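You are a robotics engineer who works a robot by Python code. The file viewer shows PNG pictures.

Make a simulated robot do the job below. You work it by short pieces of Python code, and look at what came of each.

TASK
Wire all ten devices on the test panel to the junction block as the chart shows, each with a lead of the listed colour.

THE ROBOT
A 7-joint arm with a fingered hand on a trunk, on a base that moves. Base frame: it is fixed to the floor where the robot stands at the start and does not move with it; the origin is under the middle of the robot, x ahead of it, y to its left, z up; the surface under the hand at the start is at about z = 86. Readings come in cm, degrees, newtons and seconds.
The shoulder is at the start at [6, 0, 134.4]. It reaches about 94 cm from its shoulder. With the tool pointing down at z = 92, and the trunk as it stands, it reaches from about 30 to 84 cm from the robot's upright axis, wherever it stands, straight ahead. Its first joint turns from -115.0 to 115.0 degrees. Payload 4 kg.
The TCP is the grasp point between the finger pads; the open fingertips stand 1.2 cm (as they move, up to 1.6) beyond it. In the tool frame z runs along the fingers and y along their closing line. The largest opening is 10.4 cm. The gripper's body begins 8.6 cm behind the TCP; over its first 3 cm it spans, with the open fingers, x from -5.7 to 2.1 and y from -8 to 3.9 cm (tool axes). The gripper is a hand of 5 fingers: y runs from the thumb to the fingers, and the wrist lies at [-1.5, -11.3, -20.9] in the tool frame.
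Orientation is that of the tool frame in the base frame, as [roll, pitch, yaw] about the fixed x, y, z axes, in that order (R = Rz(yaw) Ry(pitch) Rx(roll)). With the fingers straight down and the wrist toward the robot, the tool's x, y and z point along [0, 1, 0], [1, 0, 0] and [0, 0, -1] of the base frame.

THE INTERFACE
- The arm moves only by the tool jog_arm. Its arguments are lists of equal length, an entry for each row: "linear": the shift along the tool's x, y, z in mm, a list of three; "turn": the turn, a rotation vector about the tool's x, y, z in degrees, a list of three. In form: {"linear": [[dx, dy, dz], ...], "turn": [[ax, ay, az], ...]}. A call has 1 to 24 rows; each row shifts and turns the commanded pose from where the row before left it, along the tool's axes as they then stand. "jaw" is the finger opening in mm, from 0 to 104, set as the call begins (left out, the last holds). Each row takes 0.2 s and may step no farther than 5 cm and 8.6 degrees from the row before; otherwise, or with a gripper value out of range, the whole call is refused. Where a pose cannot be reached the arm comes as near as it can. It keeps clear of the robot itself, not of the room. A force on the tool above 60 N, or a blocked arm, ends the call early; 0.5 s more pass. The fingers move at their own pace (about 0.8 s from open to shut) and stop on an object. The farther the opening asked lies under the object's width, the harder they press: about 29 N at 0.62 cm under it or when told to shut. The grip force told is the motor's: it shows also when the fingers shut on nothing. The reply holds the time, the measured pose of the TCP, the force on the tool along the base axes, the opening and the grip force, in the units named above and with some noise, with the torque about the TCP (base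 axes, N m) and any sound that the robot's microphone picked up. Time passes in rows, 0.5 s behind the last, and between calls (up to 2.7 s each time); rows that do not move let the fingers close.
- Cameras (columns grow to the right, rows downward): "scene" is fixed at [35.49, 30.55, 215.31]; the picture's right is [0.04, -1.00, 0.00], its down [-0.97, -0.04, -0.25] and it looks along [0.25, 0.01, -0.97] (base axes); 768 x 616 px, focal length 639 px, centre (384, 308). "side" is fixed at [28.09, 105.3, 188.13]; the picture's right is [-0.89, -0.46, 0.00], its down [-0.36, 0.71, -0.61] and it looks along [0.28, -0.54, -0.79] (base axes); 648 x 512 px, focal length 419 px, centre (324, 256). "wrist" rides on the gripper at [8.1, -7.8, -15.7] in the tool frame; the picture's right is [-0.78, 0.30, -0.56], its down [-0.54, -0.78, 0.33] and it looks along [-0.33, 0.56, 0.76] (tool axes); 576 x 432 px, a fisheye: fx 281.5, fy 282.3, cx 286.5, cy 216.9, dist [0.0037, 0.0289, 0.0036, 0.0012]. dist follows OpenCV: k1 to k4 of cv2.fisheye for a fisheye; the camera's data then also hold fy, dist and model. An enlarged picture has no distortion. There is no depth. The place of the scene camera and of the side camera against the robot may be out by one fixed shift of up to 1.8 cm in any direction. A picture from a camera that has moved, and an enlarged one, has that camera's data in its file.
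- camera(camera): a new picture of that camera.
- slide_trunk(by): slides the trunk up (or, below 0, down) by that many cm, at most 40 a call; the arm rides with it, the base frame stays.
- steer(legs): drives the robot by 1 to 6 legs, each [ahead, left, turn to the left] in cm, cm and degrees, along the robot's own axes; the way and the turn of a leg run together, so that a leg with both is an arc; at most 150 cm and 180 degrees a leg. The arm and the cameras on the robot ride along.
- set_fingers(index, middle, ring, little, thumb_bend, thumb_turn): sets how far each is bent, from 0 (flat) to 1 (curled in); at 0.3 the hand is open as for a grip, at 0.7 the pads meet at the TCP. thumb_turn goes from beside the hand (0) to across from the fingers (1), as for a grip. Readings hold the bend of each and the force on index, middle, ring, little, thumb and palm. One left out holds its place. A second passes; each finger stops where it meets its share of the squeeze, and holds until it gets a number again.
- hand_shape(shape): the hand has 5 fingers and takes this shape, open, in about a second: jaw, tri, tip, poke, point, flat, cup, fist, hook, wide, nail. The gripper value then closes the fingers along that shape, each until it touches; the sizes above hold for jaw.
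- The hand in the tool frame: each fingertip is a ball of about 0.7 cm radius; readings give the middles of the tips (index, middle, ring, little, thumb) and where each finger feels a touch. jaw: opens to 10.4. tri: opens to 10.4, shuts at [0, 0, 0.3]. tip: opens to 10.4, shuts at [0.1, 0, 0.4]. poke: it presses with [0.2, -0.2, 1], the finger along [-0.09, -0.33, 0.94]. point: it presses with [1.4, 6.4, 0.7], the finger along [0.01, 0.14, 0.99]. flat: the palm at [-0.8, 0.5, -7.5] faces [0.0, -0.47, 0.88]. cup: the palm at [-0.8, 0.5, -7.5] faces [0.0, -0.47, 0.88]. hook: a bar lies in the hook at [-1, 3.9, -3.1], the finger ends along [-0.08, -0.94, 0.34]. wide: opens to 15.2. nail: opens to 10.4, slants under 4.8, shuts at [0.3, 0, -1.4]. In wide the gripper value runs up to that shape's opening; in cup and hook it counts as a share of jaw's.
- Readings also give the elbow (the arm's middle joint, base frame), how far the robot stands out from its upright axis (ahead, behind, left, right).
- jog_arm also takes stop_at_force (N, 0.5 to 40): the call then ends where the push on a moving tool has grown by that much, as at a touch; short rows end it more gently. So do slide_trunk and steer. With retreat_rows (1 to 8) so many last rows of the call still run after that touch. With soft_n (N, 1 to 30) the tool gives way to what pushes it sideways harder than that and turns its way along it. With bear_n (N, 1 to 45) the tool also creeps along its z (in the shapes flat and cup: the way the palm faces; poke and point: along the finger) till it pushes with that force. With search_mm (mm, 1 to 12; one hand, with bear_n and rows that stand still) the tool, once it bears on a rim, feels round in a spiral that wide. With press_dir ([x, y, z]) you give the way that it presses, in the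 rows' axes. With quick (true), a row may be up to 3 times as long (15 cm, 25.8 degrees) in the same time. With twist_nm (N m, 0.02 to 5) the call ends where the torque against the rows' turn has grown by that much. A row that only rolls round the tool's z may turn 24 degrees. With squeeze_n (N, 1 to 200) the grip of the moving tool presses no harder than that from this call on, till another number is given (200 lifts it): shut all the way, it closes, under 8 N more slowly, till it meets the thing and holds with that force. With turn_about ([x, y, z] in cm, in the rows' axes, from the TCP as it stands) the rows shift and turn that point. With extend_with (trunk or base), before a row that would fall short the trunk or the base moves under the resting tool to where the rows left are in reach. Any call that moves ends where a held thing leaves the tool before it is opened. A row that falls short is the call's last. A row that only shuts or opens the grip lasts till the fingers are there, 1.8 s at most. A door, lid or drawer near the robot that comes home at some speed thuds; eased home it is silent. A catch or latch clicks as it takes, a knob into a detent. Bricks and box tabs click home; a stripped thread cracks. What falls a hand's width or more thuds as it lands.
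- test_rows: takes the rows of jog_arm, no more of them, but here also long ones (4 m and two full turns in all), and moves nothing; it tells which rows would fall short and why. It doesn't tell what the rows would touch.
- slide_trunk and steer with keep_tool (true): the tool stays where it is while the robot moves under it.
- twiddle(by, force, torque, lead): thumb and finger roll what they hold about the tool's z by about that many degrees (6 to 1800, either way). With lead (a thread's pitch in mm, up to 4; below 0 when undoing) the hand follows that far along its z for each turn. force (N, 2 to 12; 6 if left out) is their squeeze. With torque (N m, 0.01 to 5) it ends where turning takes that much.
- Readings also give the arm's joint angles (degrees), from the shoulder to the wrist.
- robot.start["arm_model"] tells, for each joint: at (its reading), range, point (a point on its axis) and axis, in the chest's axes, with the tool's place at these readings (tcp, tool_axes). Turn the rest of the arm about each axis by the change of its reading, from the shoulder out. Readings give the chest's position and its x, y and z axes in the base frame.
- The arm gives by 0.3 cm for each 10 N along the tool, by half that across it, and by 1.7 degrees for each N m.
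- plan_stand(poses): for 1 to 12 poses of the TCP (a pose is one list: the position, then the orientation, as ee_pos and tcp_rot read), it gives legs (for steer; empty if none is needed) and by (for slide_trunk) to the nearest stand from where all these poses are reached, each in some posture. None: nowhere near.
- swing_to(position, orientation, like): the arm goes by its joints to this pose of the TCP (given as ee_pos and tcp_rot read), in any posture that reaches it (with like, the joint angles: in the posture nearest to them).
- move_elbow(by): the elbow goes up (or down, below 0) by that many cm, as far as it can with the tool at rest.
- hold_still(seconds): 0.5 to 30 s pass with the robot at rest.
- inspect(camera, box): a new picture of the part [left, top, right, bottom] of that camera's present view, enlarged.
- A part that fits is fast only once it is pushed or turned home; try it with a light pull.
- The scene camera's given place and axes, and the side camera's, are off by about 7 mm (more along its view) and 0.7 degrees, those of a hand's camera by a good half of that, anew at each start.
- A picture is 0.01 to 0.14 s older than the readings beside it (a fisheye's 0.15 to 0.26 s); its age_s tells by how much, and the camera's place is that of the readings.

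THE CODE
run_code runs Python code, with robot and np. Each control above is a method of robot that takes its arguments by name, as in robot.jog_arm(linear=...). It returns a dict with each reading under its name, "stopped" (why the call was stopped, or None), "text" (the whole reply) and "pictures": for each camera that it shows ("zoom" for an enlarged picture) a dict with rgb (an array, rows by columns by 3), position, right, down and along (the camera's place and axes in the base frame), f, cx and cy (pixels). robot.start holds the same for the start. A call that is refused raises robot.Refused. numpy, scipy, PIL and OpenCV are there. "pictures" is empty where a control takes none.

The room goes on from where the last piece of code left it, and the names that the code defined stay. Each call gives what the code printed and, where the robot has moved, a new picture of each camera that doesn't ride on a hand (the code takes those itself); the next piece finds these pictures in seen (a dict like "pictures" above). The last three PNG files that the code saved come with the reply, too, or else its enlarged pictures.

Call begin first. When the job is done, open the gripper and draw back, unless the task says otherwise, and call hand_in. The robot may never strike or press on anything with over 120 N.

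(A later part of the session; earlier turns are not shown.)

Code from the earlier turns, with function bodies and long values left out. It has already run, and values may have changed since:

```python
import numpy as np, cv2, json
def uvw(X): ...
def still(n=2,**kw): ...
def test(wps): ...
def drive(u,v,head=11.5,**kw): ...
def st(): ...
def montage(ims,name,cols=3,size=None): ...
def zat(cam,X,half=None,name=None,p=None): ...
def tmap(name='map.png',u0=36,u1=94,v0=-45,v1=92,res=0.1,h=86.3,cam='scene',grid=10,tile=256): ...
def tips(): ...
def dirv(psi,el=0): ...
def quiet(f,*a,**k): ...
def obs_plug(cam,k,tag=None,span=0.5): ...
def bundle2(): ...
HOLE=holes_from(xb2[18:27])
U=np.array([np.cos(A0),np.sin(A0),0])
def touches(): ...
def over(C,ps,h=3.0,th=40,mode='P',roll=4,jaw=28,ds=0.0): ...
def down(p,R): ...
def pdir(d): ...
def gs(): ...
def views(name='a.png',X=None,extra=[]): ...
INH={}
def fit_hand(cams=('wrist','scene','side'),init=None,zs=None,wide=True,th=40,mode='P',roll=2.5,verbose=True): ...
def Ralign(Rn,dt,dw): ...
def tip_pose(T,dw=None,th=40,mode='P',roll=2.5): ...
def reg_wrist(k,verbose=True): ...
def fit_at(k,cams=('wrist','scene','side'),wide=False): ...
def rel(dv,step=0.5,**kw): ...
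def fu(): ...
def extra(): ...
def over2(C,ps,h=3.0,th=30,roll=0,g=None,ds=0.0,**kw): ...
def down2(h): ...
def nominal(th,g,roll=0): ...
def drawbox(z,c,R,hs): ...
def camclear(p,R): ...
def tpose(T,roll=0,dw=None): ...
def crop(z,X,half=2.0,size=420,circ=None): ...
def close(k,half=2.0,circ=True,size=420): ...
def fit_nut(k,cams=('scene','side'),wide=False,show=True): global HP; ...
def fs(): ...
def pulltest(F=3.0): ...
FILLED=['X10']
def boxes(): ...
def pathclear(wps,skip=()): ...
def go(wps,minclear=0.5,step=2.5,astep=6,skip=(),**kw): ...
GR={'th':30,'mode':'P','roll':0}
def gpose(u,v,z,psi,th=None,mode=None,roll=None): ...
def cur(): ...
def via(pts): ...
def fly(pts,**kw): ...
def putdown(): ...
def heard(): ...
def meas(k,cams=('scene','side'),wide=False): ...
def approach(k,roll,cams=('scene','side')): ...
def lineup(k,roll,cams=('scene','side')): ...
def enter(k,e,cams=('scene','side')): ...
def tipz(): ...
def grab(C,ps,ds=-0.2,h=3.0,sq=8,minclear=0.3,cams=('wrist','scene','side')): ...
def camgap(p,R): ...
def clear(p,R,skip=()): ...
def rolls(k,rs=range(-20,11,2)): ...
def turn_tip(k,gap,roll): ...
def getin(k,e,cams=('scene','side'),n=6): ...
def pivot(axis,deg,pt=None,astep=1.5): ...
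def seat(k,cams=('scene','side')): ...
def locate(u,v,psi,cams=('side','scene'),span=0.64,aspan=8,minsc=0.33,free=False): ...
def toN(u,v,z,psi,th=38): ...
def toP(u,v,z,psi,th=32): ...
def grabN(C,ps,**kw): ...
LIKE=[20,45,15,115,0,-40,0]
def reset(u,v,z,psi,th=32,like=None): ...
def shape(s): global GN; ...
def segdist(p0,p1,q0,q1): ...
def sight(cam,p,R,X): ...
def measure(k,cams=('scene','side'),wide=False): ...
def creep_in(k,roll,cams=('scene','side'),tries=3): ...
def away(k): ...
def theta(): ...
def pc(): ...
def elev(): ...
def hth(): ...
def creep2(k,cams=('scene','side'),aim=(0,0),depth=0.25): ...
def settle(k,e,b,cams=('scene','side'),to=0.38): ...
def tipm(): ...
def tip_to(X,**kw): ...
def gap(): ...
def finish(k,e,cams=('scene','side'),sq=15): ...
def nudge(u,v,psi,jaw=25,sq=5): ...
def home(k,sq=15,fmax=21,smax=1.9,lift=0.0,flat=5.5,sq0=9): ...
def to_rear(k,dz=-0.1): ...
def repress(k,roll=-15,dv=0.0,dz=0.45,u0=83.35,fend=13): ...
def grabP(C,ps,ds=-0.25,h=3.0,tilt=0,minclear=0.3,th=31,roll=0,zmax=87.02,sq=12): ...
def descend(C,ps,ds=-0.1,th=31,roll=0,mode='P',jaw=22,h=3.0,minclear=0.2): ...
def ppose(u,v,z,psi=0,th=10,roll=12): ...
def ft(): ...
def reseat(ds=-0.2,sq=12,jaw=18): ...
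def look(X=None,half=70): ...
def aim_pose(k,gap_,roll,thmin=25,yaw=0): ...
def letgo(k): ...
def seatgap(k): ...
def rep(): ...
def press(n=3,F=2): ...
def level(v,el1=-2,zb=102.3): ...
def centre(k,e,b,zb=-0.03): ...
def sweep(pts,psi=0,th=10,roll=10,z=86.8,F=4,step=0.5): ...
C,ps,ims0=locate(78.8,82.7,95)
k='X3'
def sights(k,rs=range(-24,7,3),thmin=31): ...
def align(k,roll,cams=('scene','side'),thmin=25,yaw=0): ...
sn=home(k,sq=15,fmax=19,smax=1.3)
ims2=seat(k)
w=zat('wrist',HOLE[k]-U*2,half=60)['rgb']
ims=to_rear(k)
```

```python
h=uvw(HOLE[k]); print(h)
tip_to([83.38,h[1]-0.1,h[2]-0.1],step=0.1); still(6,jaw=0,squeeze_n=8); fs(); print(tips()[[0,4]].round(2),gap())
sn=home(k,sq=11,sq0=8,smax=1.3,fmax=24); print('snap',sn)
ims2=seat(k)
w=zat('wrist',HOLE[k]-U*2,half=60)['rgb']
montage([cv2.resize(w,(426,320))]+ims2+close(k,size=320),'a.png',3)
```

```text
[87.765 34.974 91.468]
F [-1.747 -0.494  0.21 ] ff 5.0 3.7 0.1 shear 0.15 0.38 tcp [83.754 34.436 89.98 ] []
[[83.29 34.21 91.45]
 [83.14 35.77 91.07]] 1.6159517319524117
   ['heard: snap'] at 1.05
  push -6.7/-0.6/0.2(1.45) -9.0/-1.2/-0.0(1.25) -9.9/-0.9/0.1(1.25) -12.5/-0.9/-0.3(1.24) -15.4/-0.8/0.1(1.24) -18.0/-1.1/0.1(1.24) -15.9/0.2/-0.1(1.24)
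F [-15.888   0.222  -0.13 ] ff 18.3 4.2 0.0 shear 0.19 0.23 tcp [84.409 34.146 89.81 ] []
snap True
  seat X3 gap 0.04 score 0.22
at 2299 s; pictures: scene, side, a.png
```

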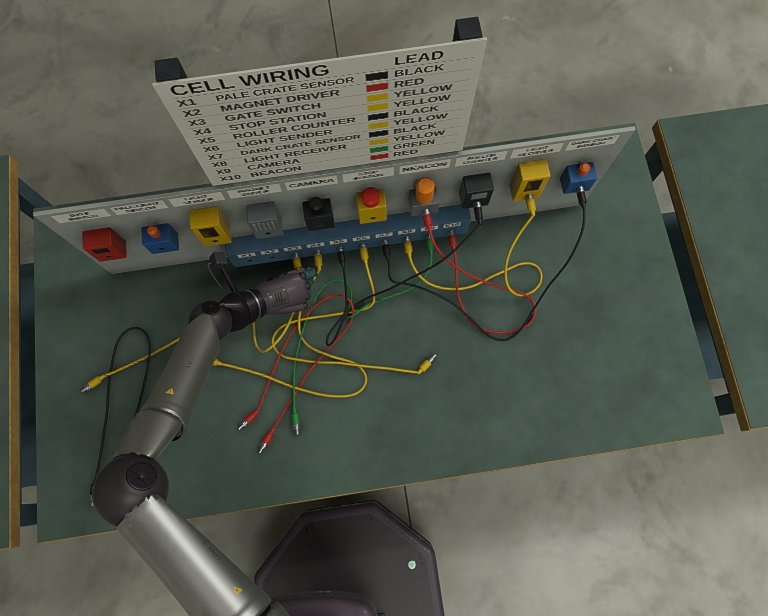

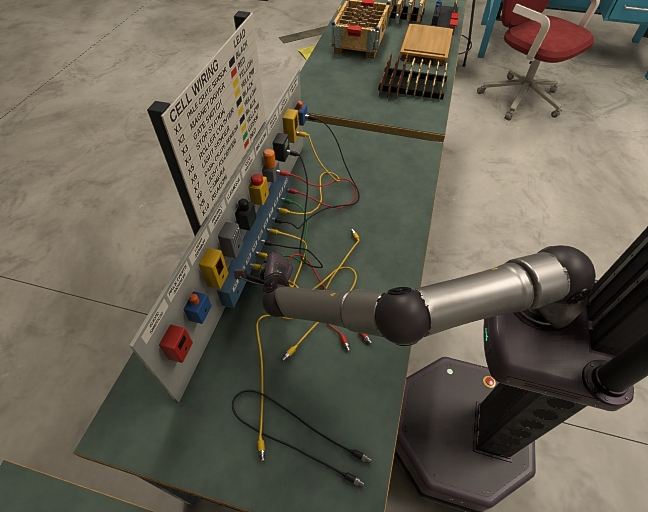

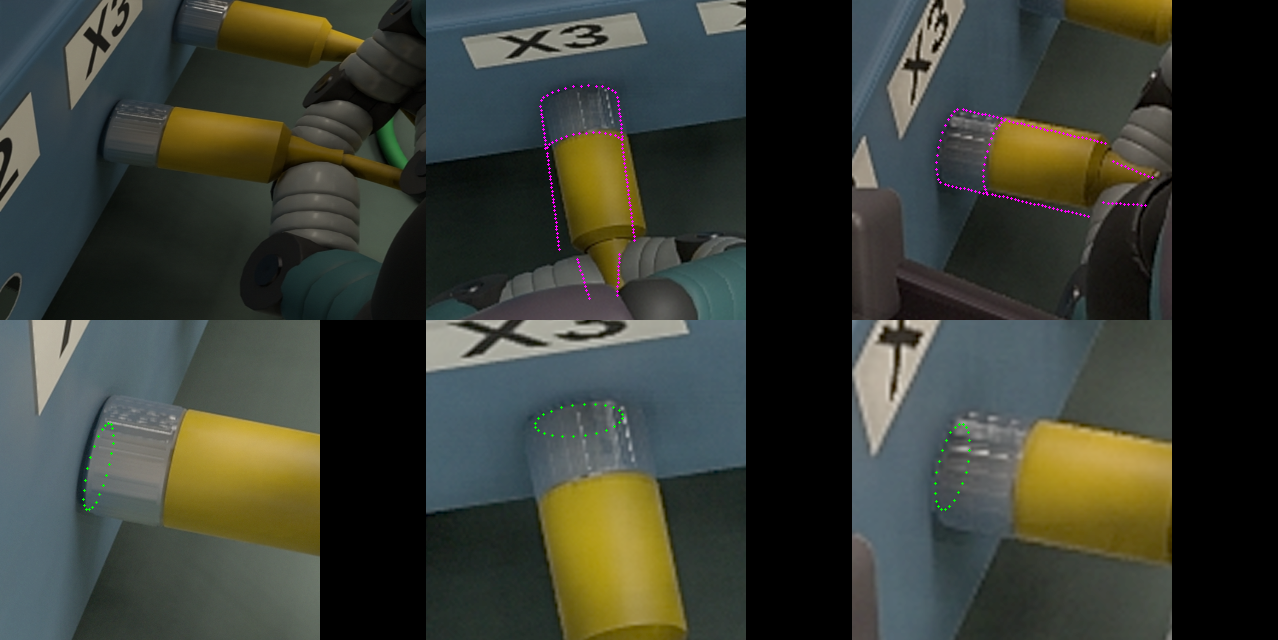

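```python
rel(-U*0.6,step=0.15); still(2); fs(); away(k); g_,ims=seatgap(k); g4,ims4=seatgap('X4')
st()
```

```text
F [-2.316 -0.774 -0.17 ] ff 7.1 2.8 0.0 shear 0.27 0.22 tcp [84.405 34.321 89.79 ] []
  seat X3 gap 0.04 score 0.21
  seat X4 gap 0.04 score 0.38
tcp [77.779 34.239 94.06 ] rot [163.6, -33.0, 15.8] q [-44.5, 76.0, -49.5, 82.2, -23.5, 32.6, 150.4] F [-0.2, 0.9, -0.2] w 2.71 base (array([10.122, 38.618]), 11.0) elb [ 40.778  62.042 128.37 ]
at 2307 s; pictures: scene, side, 3990_zoom.png, 3991_zoom.png, 3992_zoom.png
```

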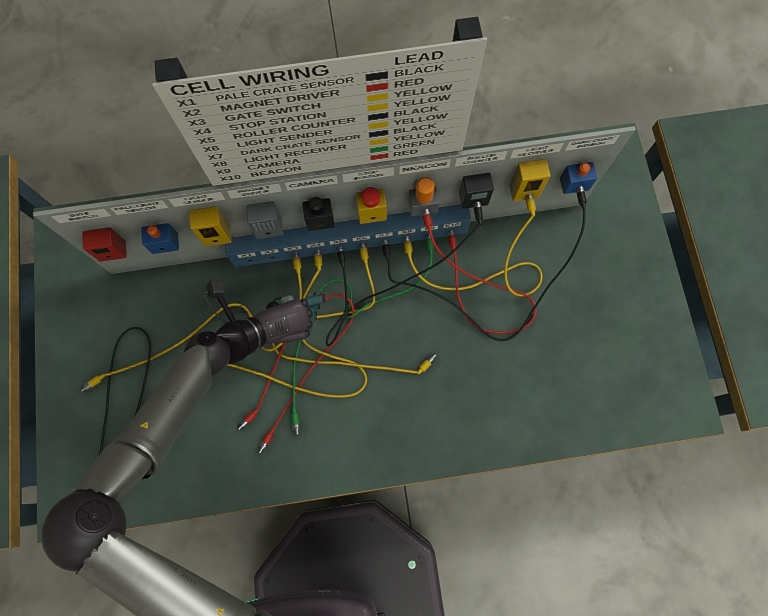

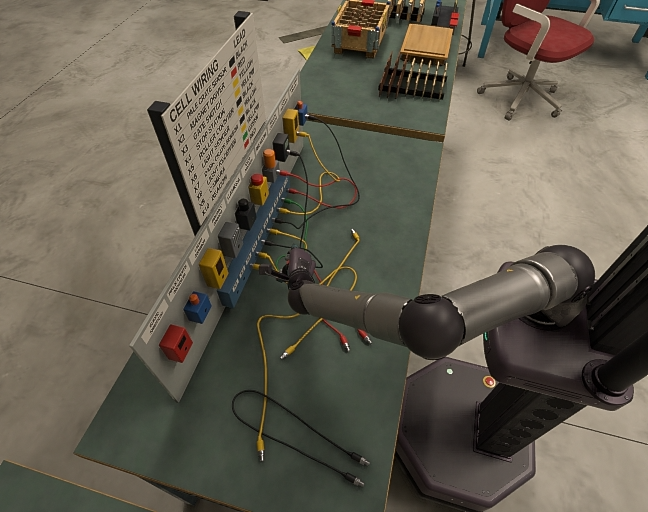

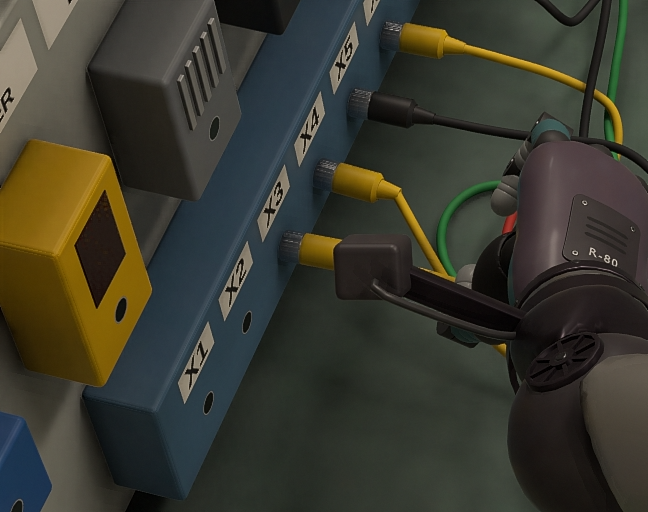

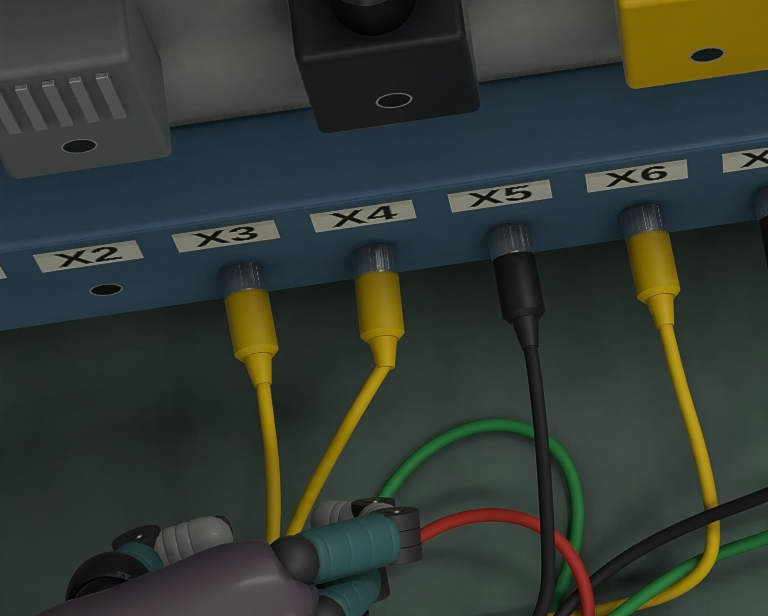

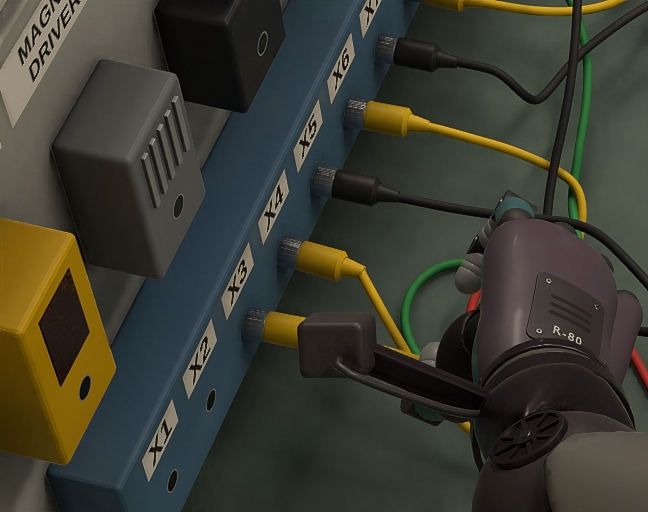

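```python
fly([(74,36,100,0),(66,44,104,40),(54,52,104,100),(50,56,104,135)],step=2.5); st()
m=tmap('a.png',40,92,0,88,0.06)
```

```text
tcp [ 49.703  56.385 102.6  ] rot [-179.7, -31.0, 146.9] q [-49.8, 45.4, -57.3, 121.6, -86.1, -79.5, 82.0] F [-0.1, -0.2, 0.6] w 2.71 base (array([10.122, 38.618]), 11.0) elb [ 32.392  57.526 144.2  ]
at 2314 s; pictures: scene, side, a.png
```

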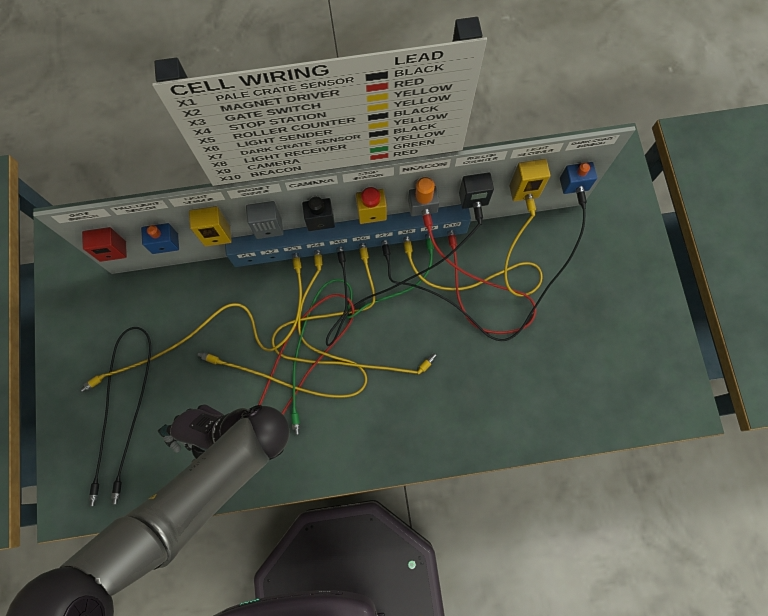

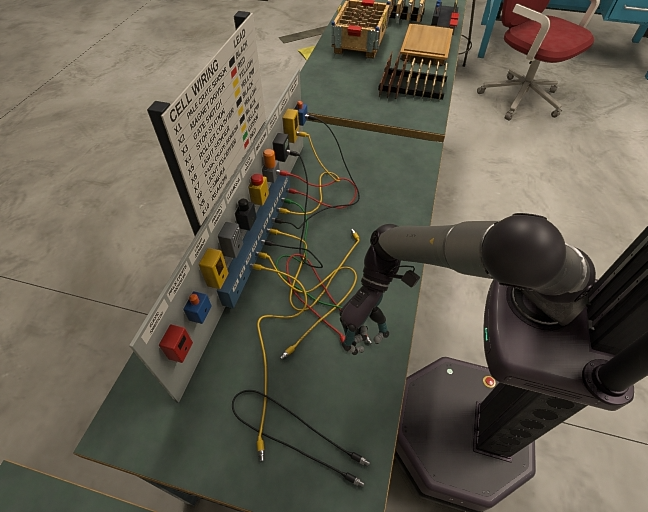

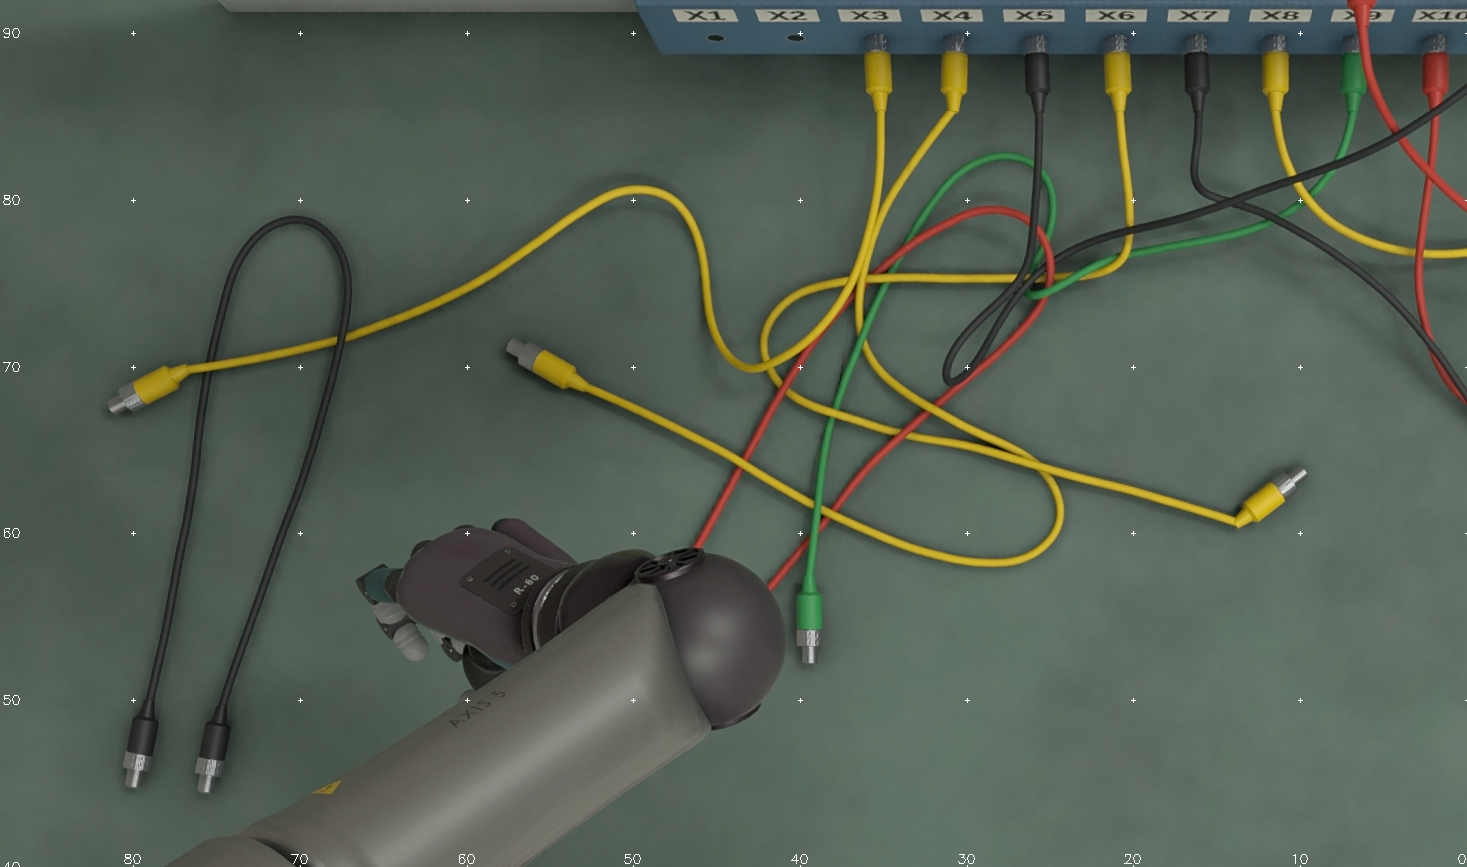

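```python
fly([(52,66,106,120)],step=2.5)
m=tmap('a.png',46,88,16,60,0.035)
m=tmap('b.png',46,88,16,60,0.05,cam='side')
print(LIKE, FILLED)
```

```text
[20, 45, 15, 115, 0, -40, 0] ['X10', 'X9', 'X8', 'BEACON', 'DARK', 'LRECV', 'X7', 'X6', 'ROLLER', 'X5', 'X4', 'X3']
at 2315 s; pictures: scene, side, a.png, b.png
```

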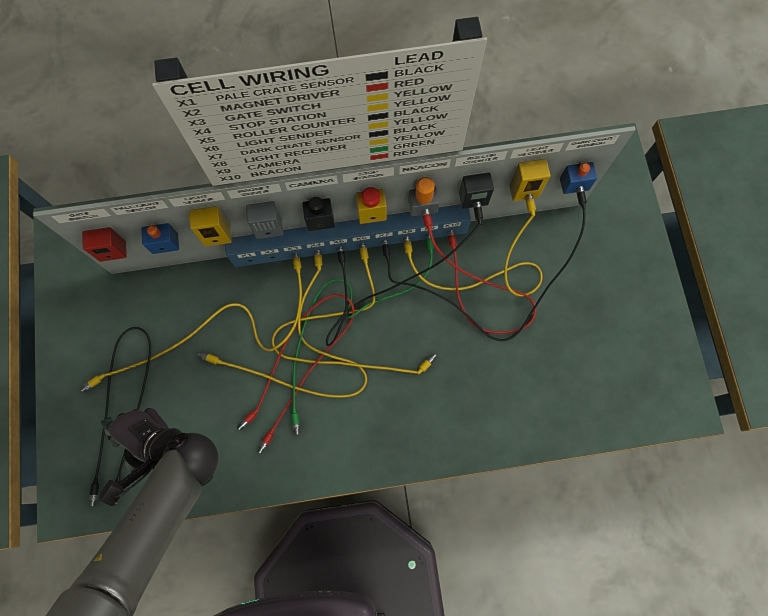

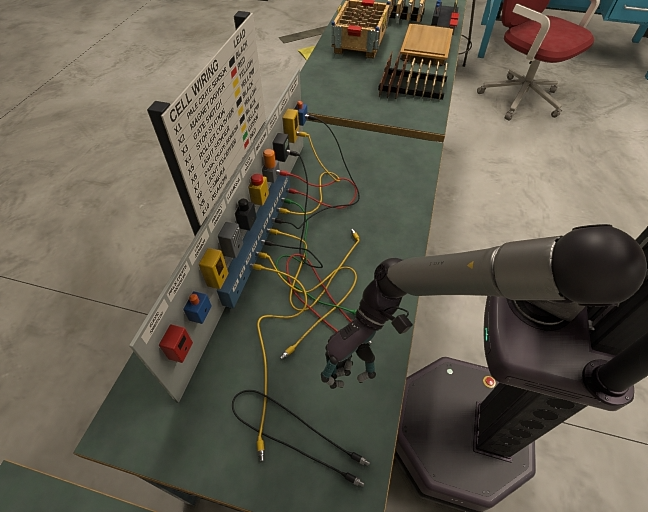

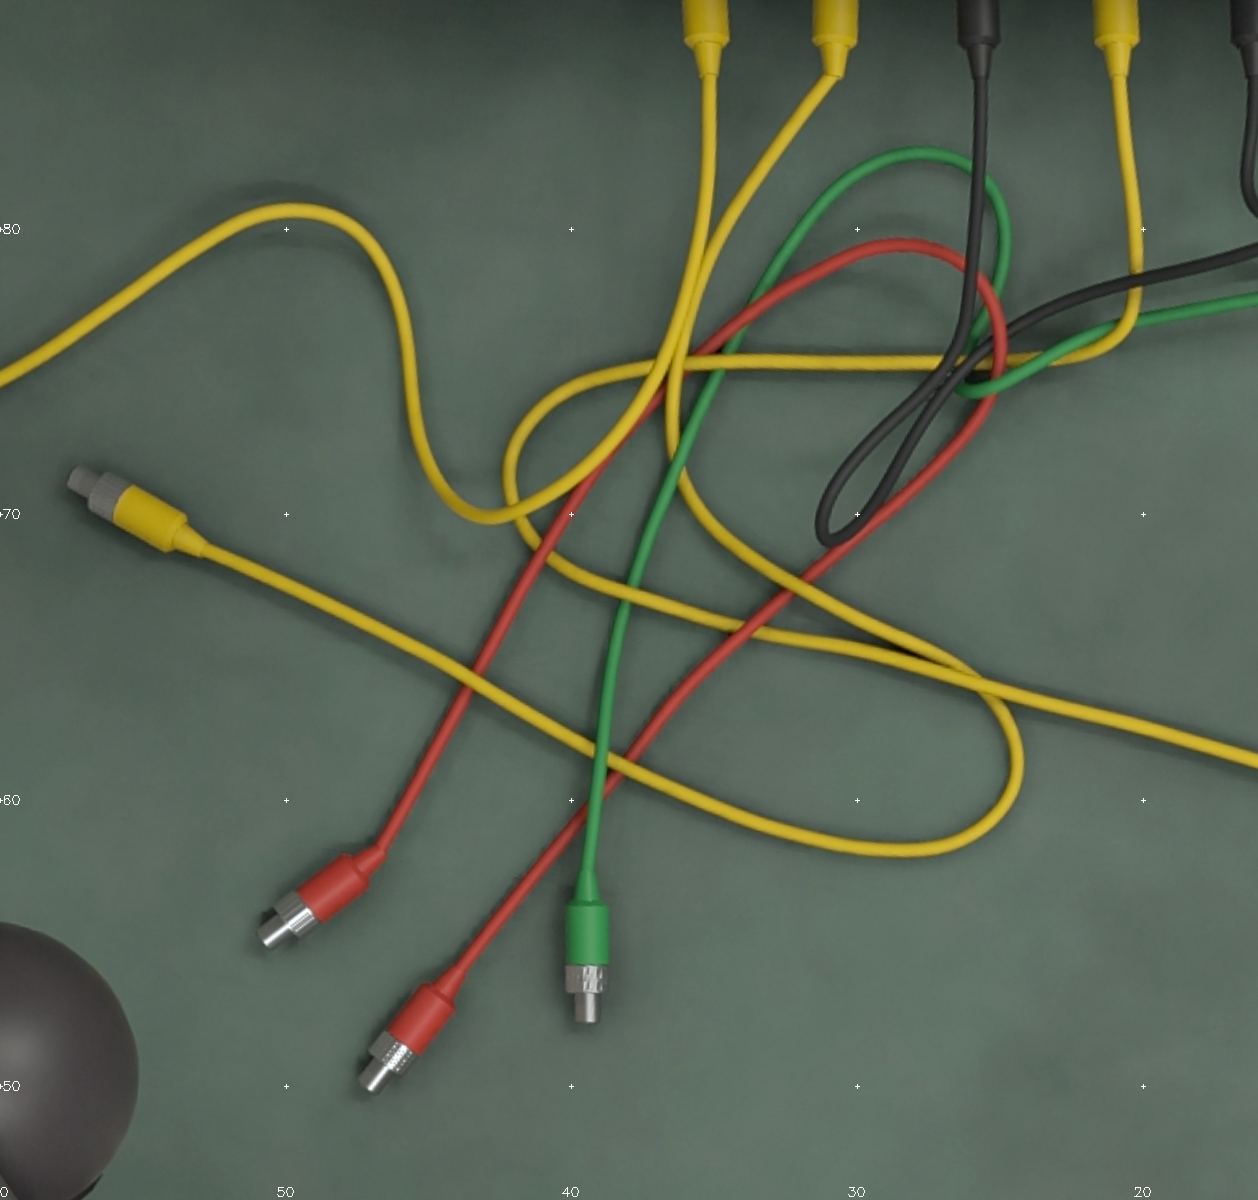

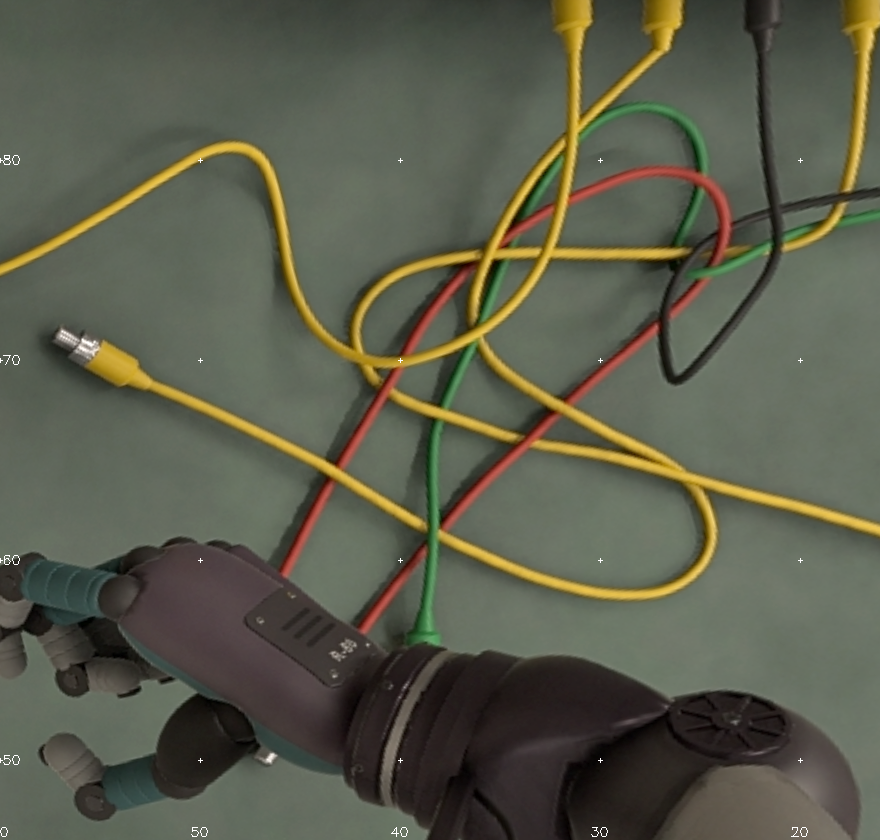

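```python
fly([(60,66,106,100)],step=2.5)
C,ps,ims0=locate(55.3,39.45,180)
montage(ims0,'a.png',2)
GR.update(mode='P',th=31,roll=0)
for psi_ in (170,175,180):
    print(psi_,test(via([(58,50,100,140),(55.5,39.5,96,psi_),(55.5,39.5,87,psi_)]))[:200])
```

```text
plug [55.197 39.402 86.65 ] psi 180.5 el 0.0 score 0.26
Traceback (most recent call last):
  File "code205", line 2, in <module>
    C,ps,ims0=locate(55.3,39.45,180)
              ~~~~~~^^^^^^^^^^^^^^^^
  File "code71", line 4, in locate
    if float(s.split('score')[1])<minsc: montage(ims,'a.png',2); raise RuntimeError('poor fit')
                                                                 ^^^^^^^^^^^^^^^^^^^^^^^^^^^^^^
RuntimeError: poor fit
at 2317 s; pictures: scene, side, a.png
```

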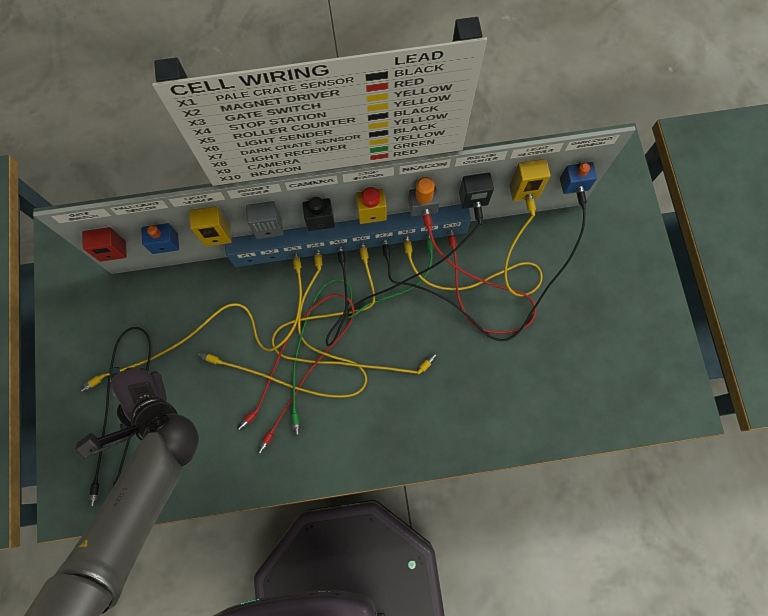

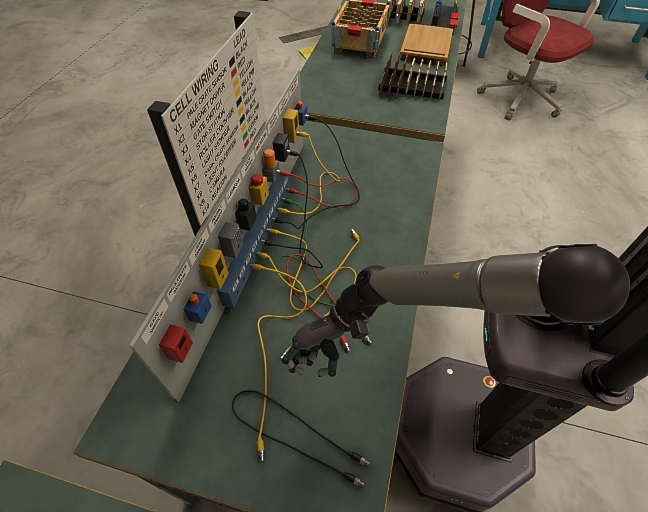

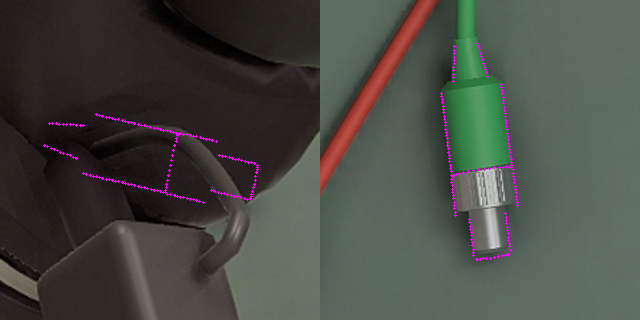

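```python
C,ps,ims0=locate(55.2,39.4,180,cams=('scene',))
GR.update(mode='P',th=31,roll=0)
for psi_ in (170,175,180):
    print(psi_,test(via([(58,50,100,140),(55.5,39.5,96,psi_),(55.5,39.5,87,psi_)]))[:300])
montage(ims0,'a.png',2)
```

```text
plug [55.204 39.399 86.65 ] psi 180.3 el 0.0 score 0.43
170 every row is in reach
fingertips at the last pose, as now bent (base frame): [[46.1, 52.2, 87.1], [48.8, 49.8, 89.4], [50.6, 49.5, 89.2], [51.9, 49.3, 89.3], [46.3, 47.9, 87.2]]
175 every row is in reach
fingertips at the last pose, as now bent (base frame): [[45.9, 52.1, 87.1], [48.8, 50.1, 89.4], [50.7, 49.9, 89.2], [52.0, 49.8, 89.3], [46.5, 47.9, 87.2]]
180 every row is in reach
fingertips at the last pose, as now bent (base frame): [[45.7, 52.1, 87.1], [48.8, 50.3, 89.4], [50.6, 50.3, 89.2], [52.0, 50.3, 89.3], [46.7, 47.9, 87.2]]
at 2317 s; pictures: scene, side, a.png
```

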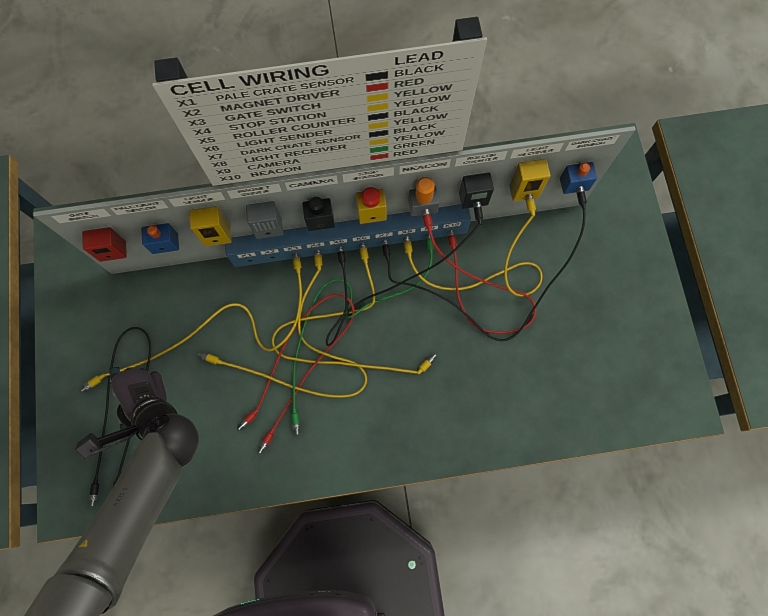

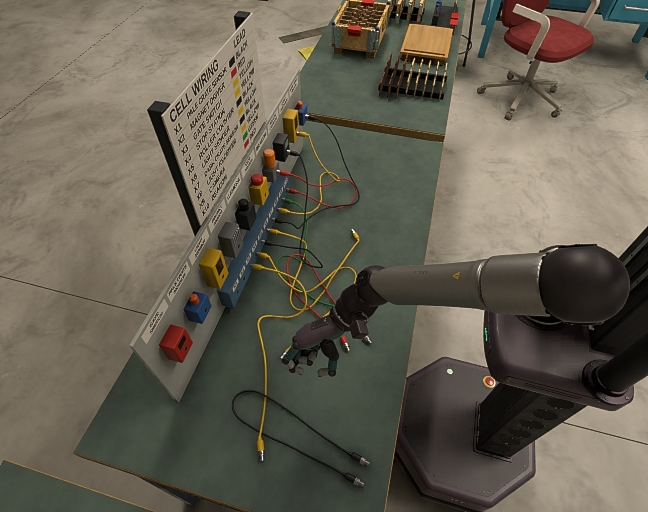

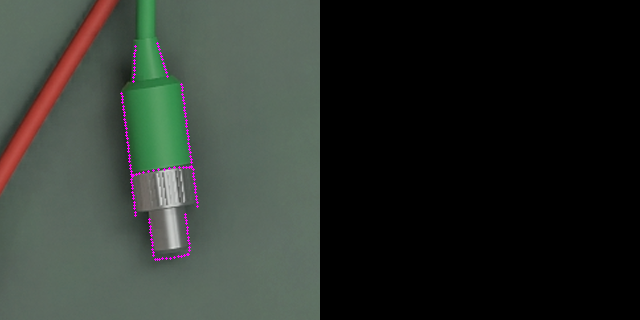

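```python
still(3,jaw=21,squeeze_n=8)
fly([(58,50,100,140),(55.4,39.4,96,ps)],step=2.5); st()
ims=grabP(C,ps,ds=-0.25,th=31,roll=0); montage(ims,'a.png',3); st()
```

```text
tcp [54.889 39.494 94.74 ] rot [180.0, -31.0, -167.8] q [-18.5, 68.6, -47.3, 83.0, -115.9, -100.7, 52.5] F [-0.2, 0.9, 0.8] w 2.1 base (array([10.122, 38.618]), 11.0) elb [ 46.766  48.559 132.53 ]
pressed z 86.82 87.07 [0.0, 0.0, 0.0, 0.0, 0.0, 0.1] 3 off [ 0.01 -0.16]
closed z 87.03 87.18 gap 2.52 [5.2, 0.0, 0.0, 0.0, 5.2, 0.0]
lifted gap 2.43 [10.6, 0.1, 0.0, 0.0, 10.6, 0.1] [ 0.1 -0.3 -0.6]
plug axis above tips -0.36 psi 179.8 el -2.0 [0.38, 0.33, 0.35] theta 33.1
tcp [54.984 39.311 87.4  ] rot [-179.9, -31.1, -168.0] q [-15.9, 77.1, -43.4, 78.8, -112.3, -95.8, 50.8] F [0.5, -0.1, -0.7] w 0.85 base (array([10.122, 38.618]), 11.0) elb [ 49.158  47.929 127.1  ]
at 2334 s; pictures: scene, side, a.png
```

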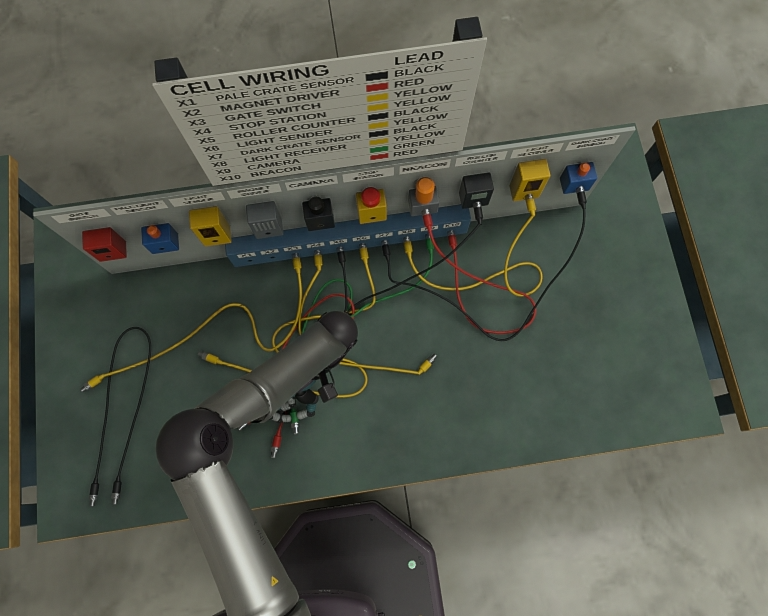

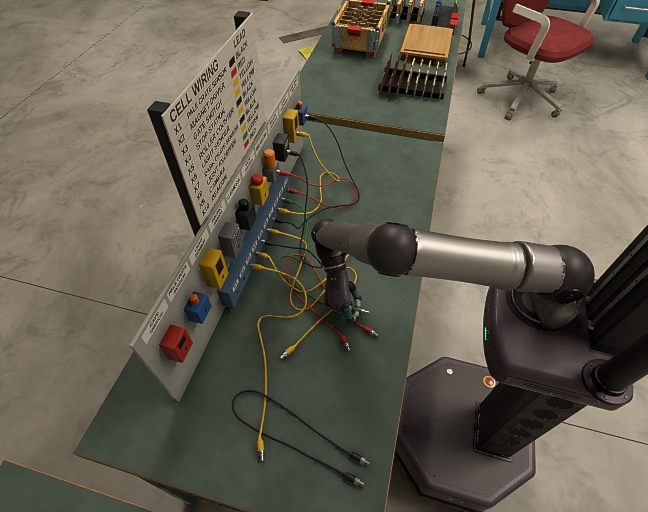

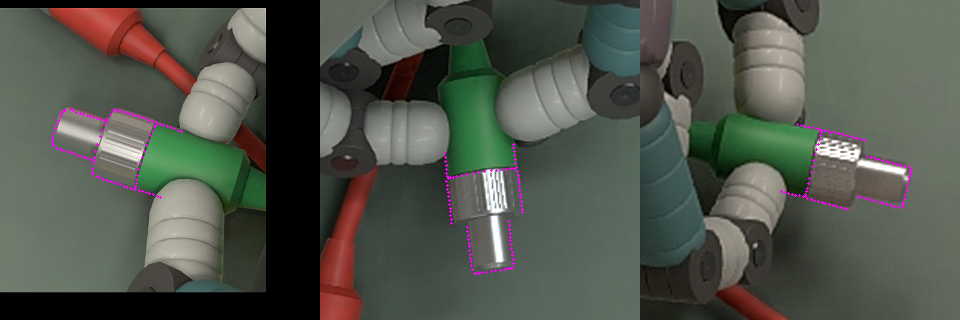

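```python
still(3,jaw=0,squeeze_n=15); rep()
for p_ in [(56,40,93,175),(58,42,98,135),(62,43,102,90),(67,39,104,45)]:
    fly([p_],step=1.0,astep=5); rep()
    if gap()<2.15: break
st()
```

```text
[55.5 39.3 88.7] [ 0.6 -0.1 -0.1] 13.3 13.3 2.44
[55.8 40.1 93. ] [ 0.9 -0.1 -0.3] 13.3 13.3 2.44
[57.9 42.1 97.8] [-0.6  0.1  0.4] 13.0 12.8 2.33
[ 62.   42.8 102.1] [-0.1 -0.6 -0.8] 12.8 12.6 2.33
[ 67.1  38.9 103.9] [ 0.3 -0.8  0.1] 12.7 12.6 2.34
tcp [ 67.481  39.284 102.59 ] rot [-179.7, -31.1, 56.6] q [-44.6, 43.4, -53.2, 120.4, -42.3, -23.8, 116.4] F [0.5, -0.7, 0.1] w 0.76 base (array([10.122, 38.618]), 11.0) elb [ 33.332  55.37  145.15 ]
at 2344 s; pictures: scene, side
```

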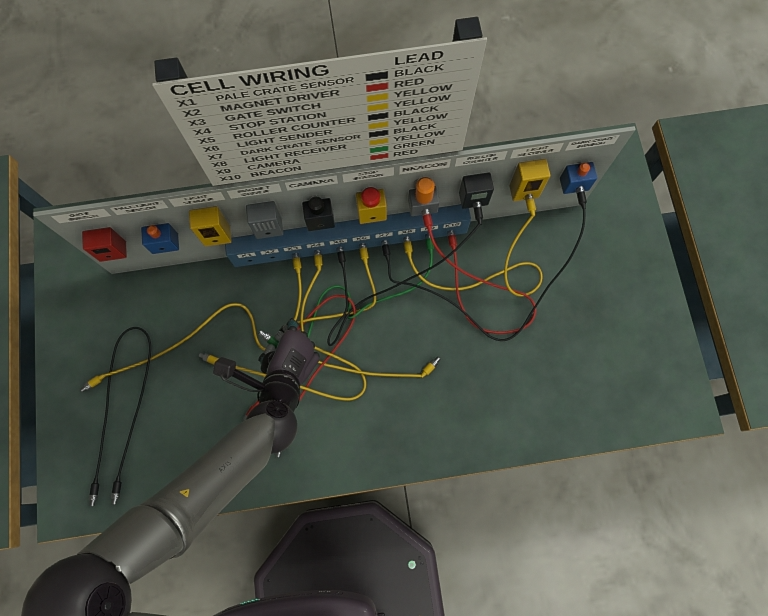

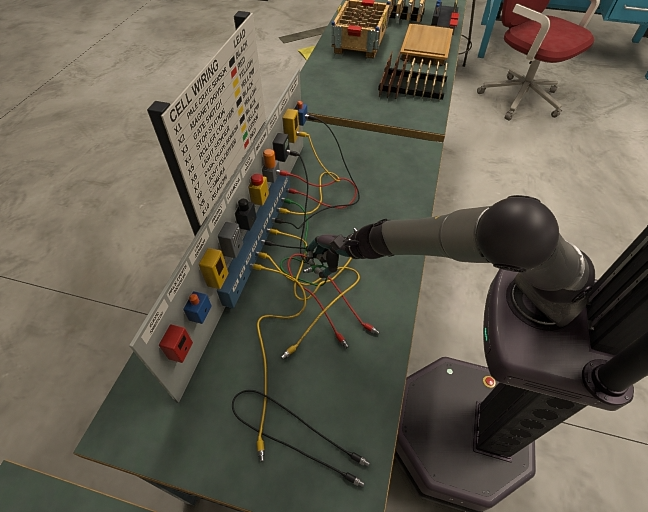

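```python
k='CAMERA'
drive(10,32,keep_tool=True); rep()
for p_ in [(73,33,104.3,15),(79,28.4,104.3,0)]:
    fly([p_],step=1.0,astep=5); rep()
st()
ims=fit_hand(('wrist','scene','side'),init=(INH['c'],INH['d']),wide=True); print(theta()); print(rolls(k,range(-24,11,3))); sights(k,thmin=25)
montage(ims,'a.png',3)
```

```text
[ 67.3  39.2 103.9] [-0.4  0.4 -1.8] 14.1 13.8 2.39
[ 72.9  33.  104.3] [-0.3  0.6 -0.2] 13.9 14.1 2.39
[ 78.9  28.3 104.4] [ 0.2  0.1 -0.6] 13.4 13.3 2.5
tcp [ 79.472  28.289 103.08 ] rot [179.8, -30.9, 11.8] q [-35.3, 54.8, -41.5, 84.5, -20.4, 31.0, 129.9] F [0.2, 0.1, -0.6] w 0.76 base (array([ 9.968, 32.531]), 11.0) elb [ 39.437  48.583 139.76 ]
in hand c [ 0.176 -0.194 -1.079] d [ 0.951 -0.072  0.302] tip [ 82.156  28.714 104.823] psi 4.2 el 13.2 [0.32, 0.65, 0.6]
17.625042473099157
[(-24, -0.32, 0.6), (-21, -0.12, 0.6), (-18, 0.08, 0.6), (-15, 0.34, 0.6), (-12, 0.62, 0.6), (-9, 0.92, 0.6), (-6, 0.92, 0.6), (-3, 0.92, 0.6), (0, 0.92, 0.6), (3, 0.92, 0.6), (6, 0.92, 0.6), (9, 0.92, 0.6)]
-24 1.2 2.3 | -21 0.7 2.0 | -18 0.3 1.8 | -15 -0.1 1.6 | -12 -0.3 1.4 | -9 -0.8 1.2 | -6 -0.6 1.1 | -3 -0.5 1.1 | 0 -0.0 1.1 | 3 0.4 1.1 | 6 0.3 1.1 |
at 2352 s; pictures: scene, side, a.png
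```

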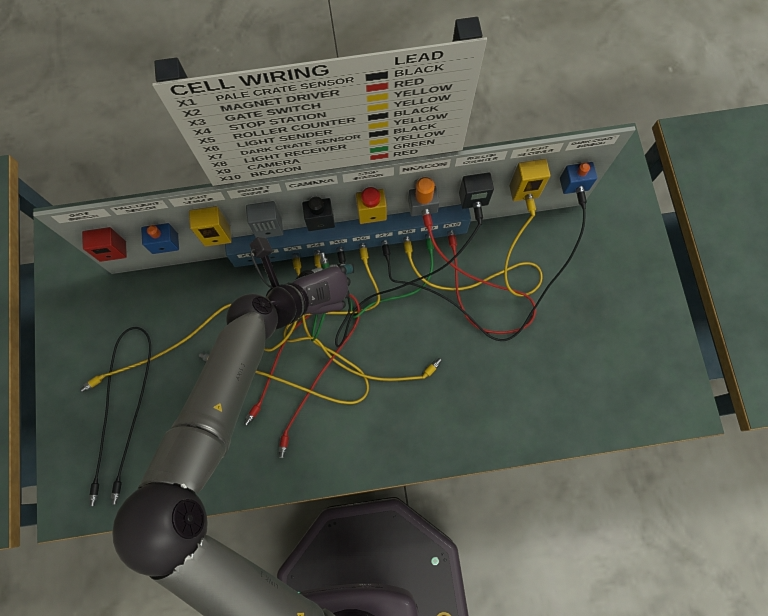

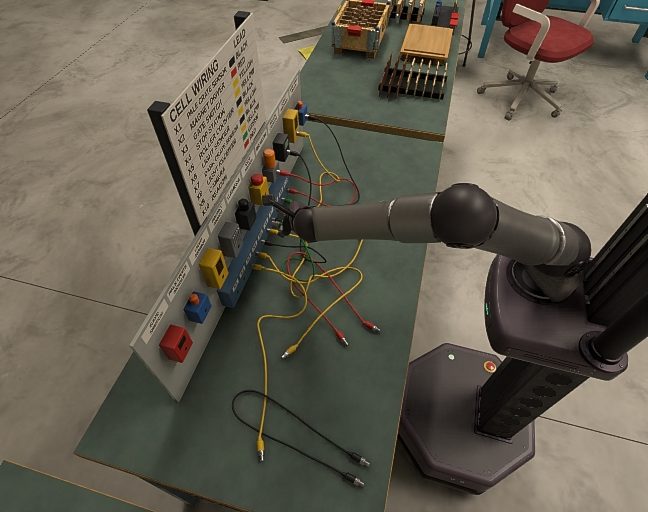

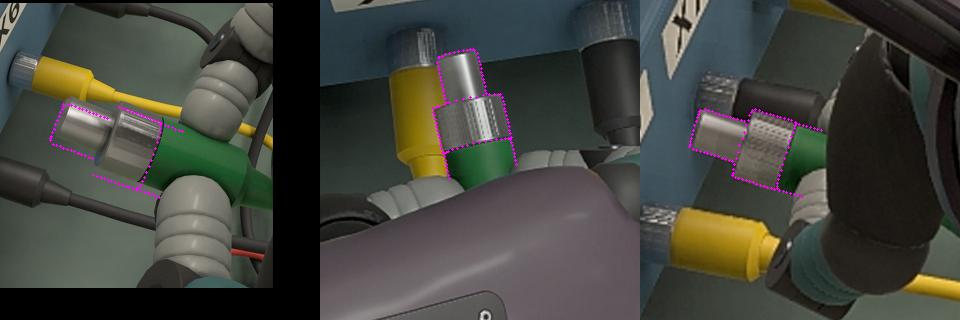

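```python
fly([(79,28.4,101,0)],step=0.8); still(3,jaw=0,squeeze_n=9); rep()
ims=fit_hand(('wrist','scene','side'),init=(INH['c'],INH['d']),wide=True); print(theta(),elev())
level(28.4,el1=-3,zb=102.3)
still(3,jaw=0,squeeze_n=15); rep()
ims2=fit_hand(('wrist','scene','side'),init=(INH['c'],INH['d']),wide=True); print(theta())
montage(ims+ims2,'a.png',3)
```

```text
[ 79.2  28.6 101. ] [-0.1  0.2 -0.6] 9.4 9.4 2.39
in hand c [ 0.202 -0.134 -0.698] d [ 0.975 -0.074  0.21 ] tip [ 82.502  28.897 101.356] psi 4.4 el 18.8 [0.58, 0.67, 0.44]
12.172764518568352 18.780399013460595
STOPPED: stopped in row 13: the force on the tool changed by as much as was ask
Traceback (most recent call last):
  File "code210", line 3, in <module>
    level(28.4,el1=-3,zb=102.3)
    ~~~~~^^^^^^^^^^^^^^^^^^^^^^
  File "code183", line 10, in level
    if r['stopped']: raise RuntimeError('touched early')
                     ^^^^^^^^^^^^^^^^^^^^^^^^^^^^^^^^^^^
RuntimeError: touched early
at 2358 s; pictures: scene, side, 4061_zoom.png, 4062_zoom.png, 4063_zoom.png
```

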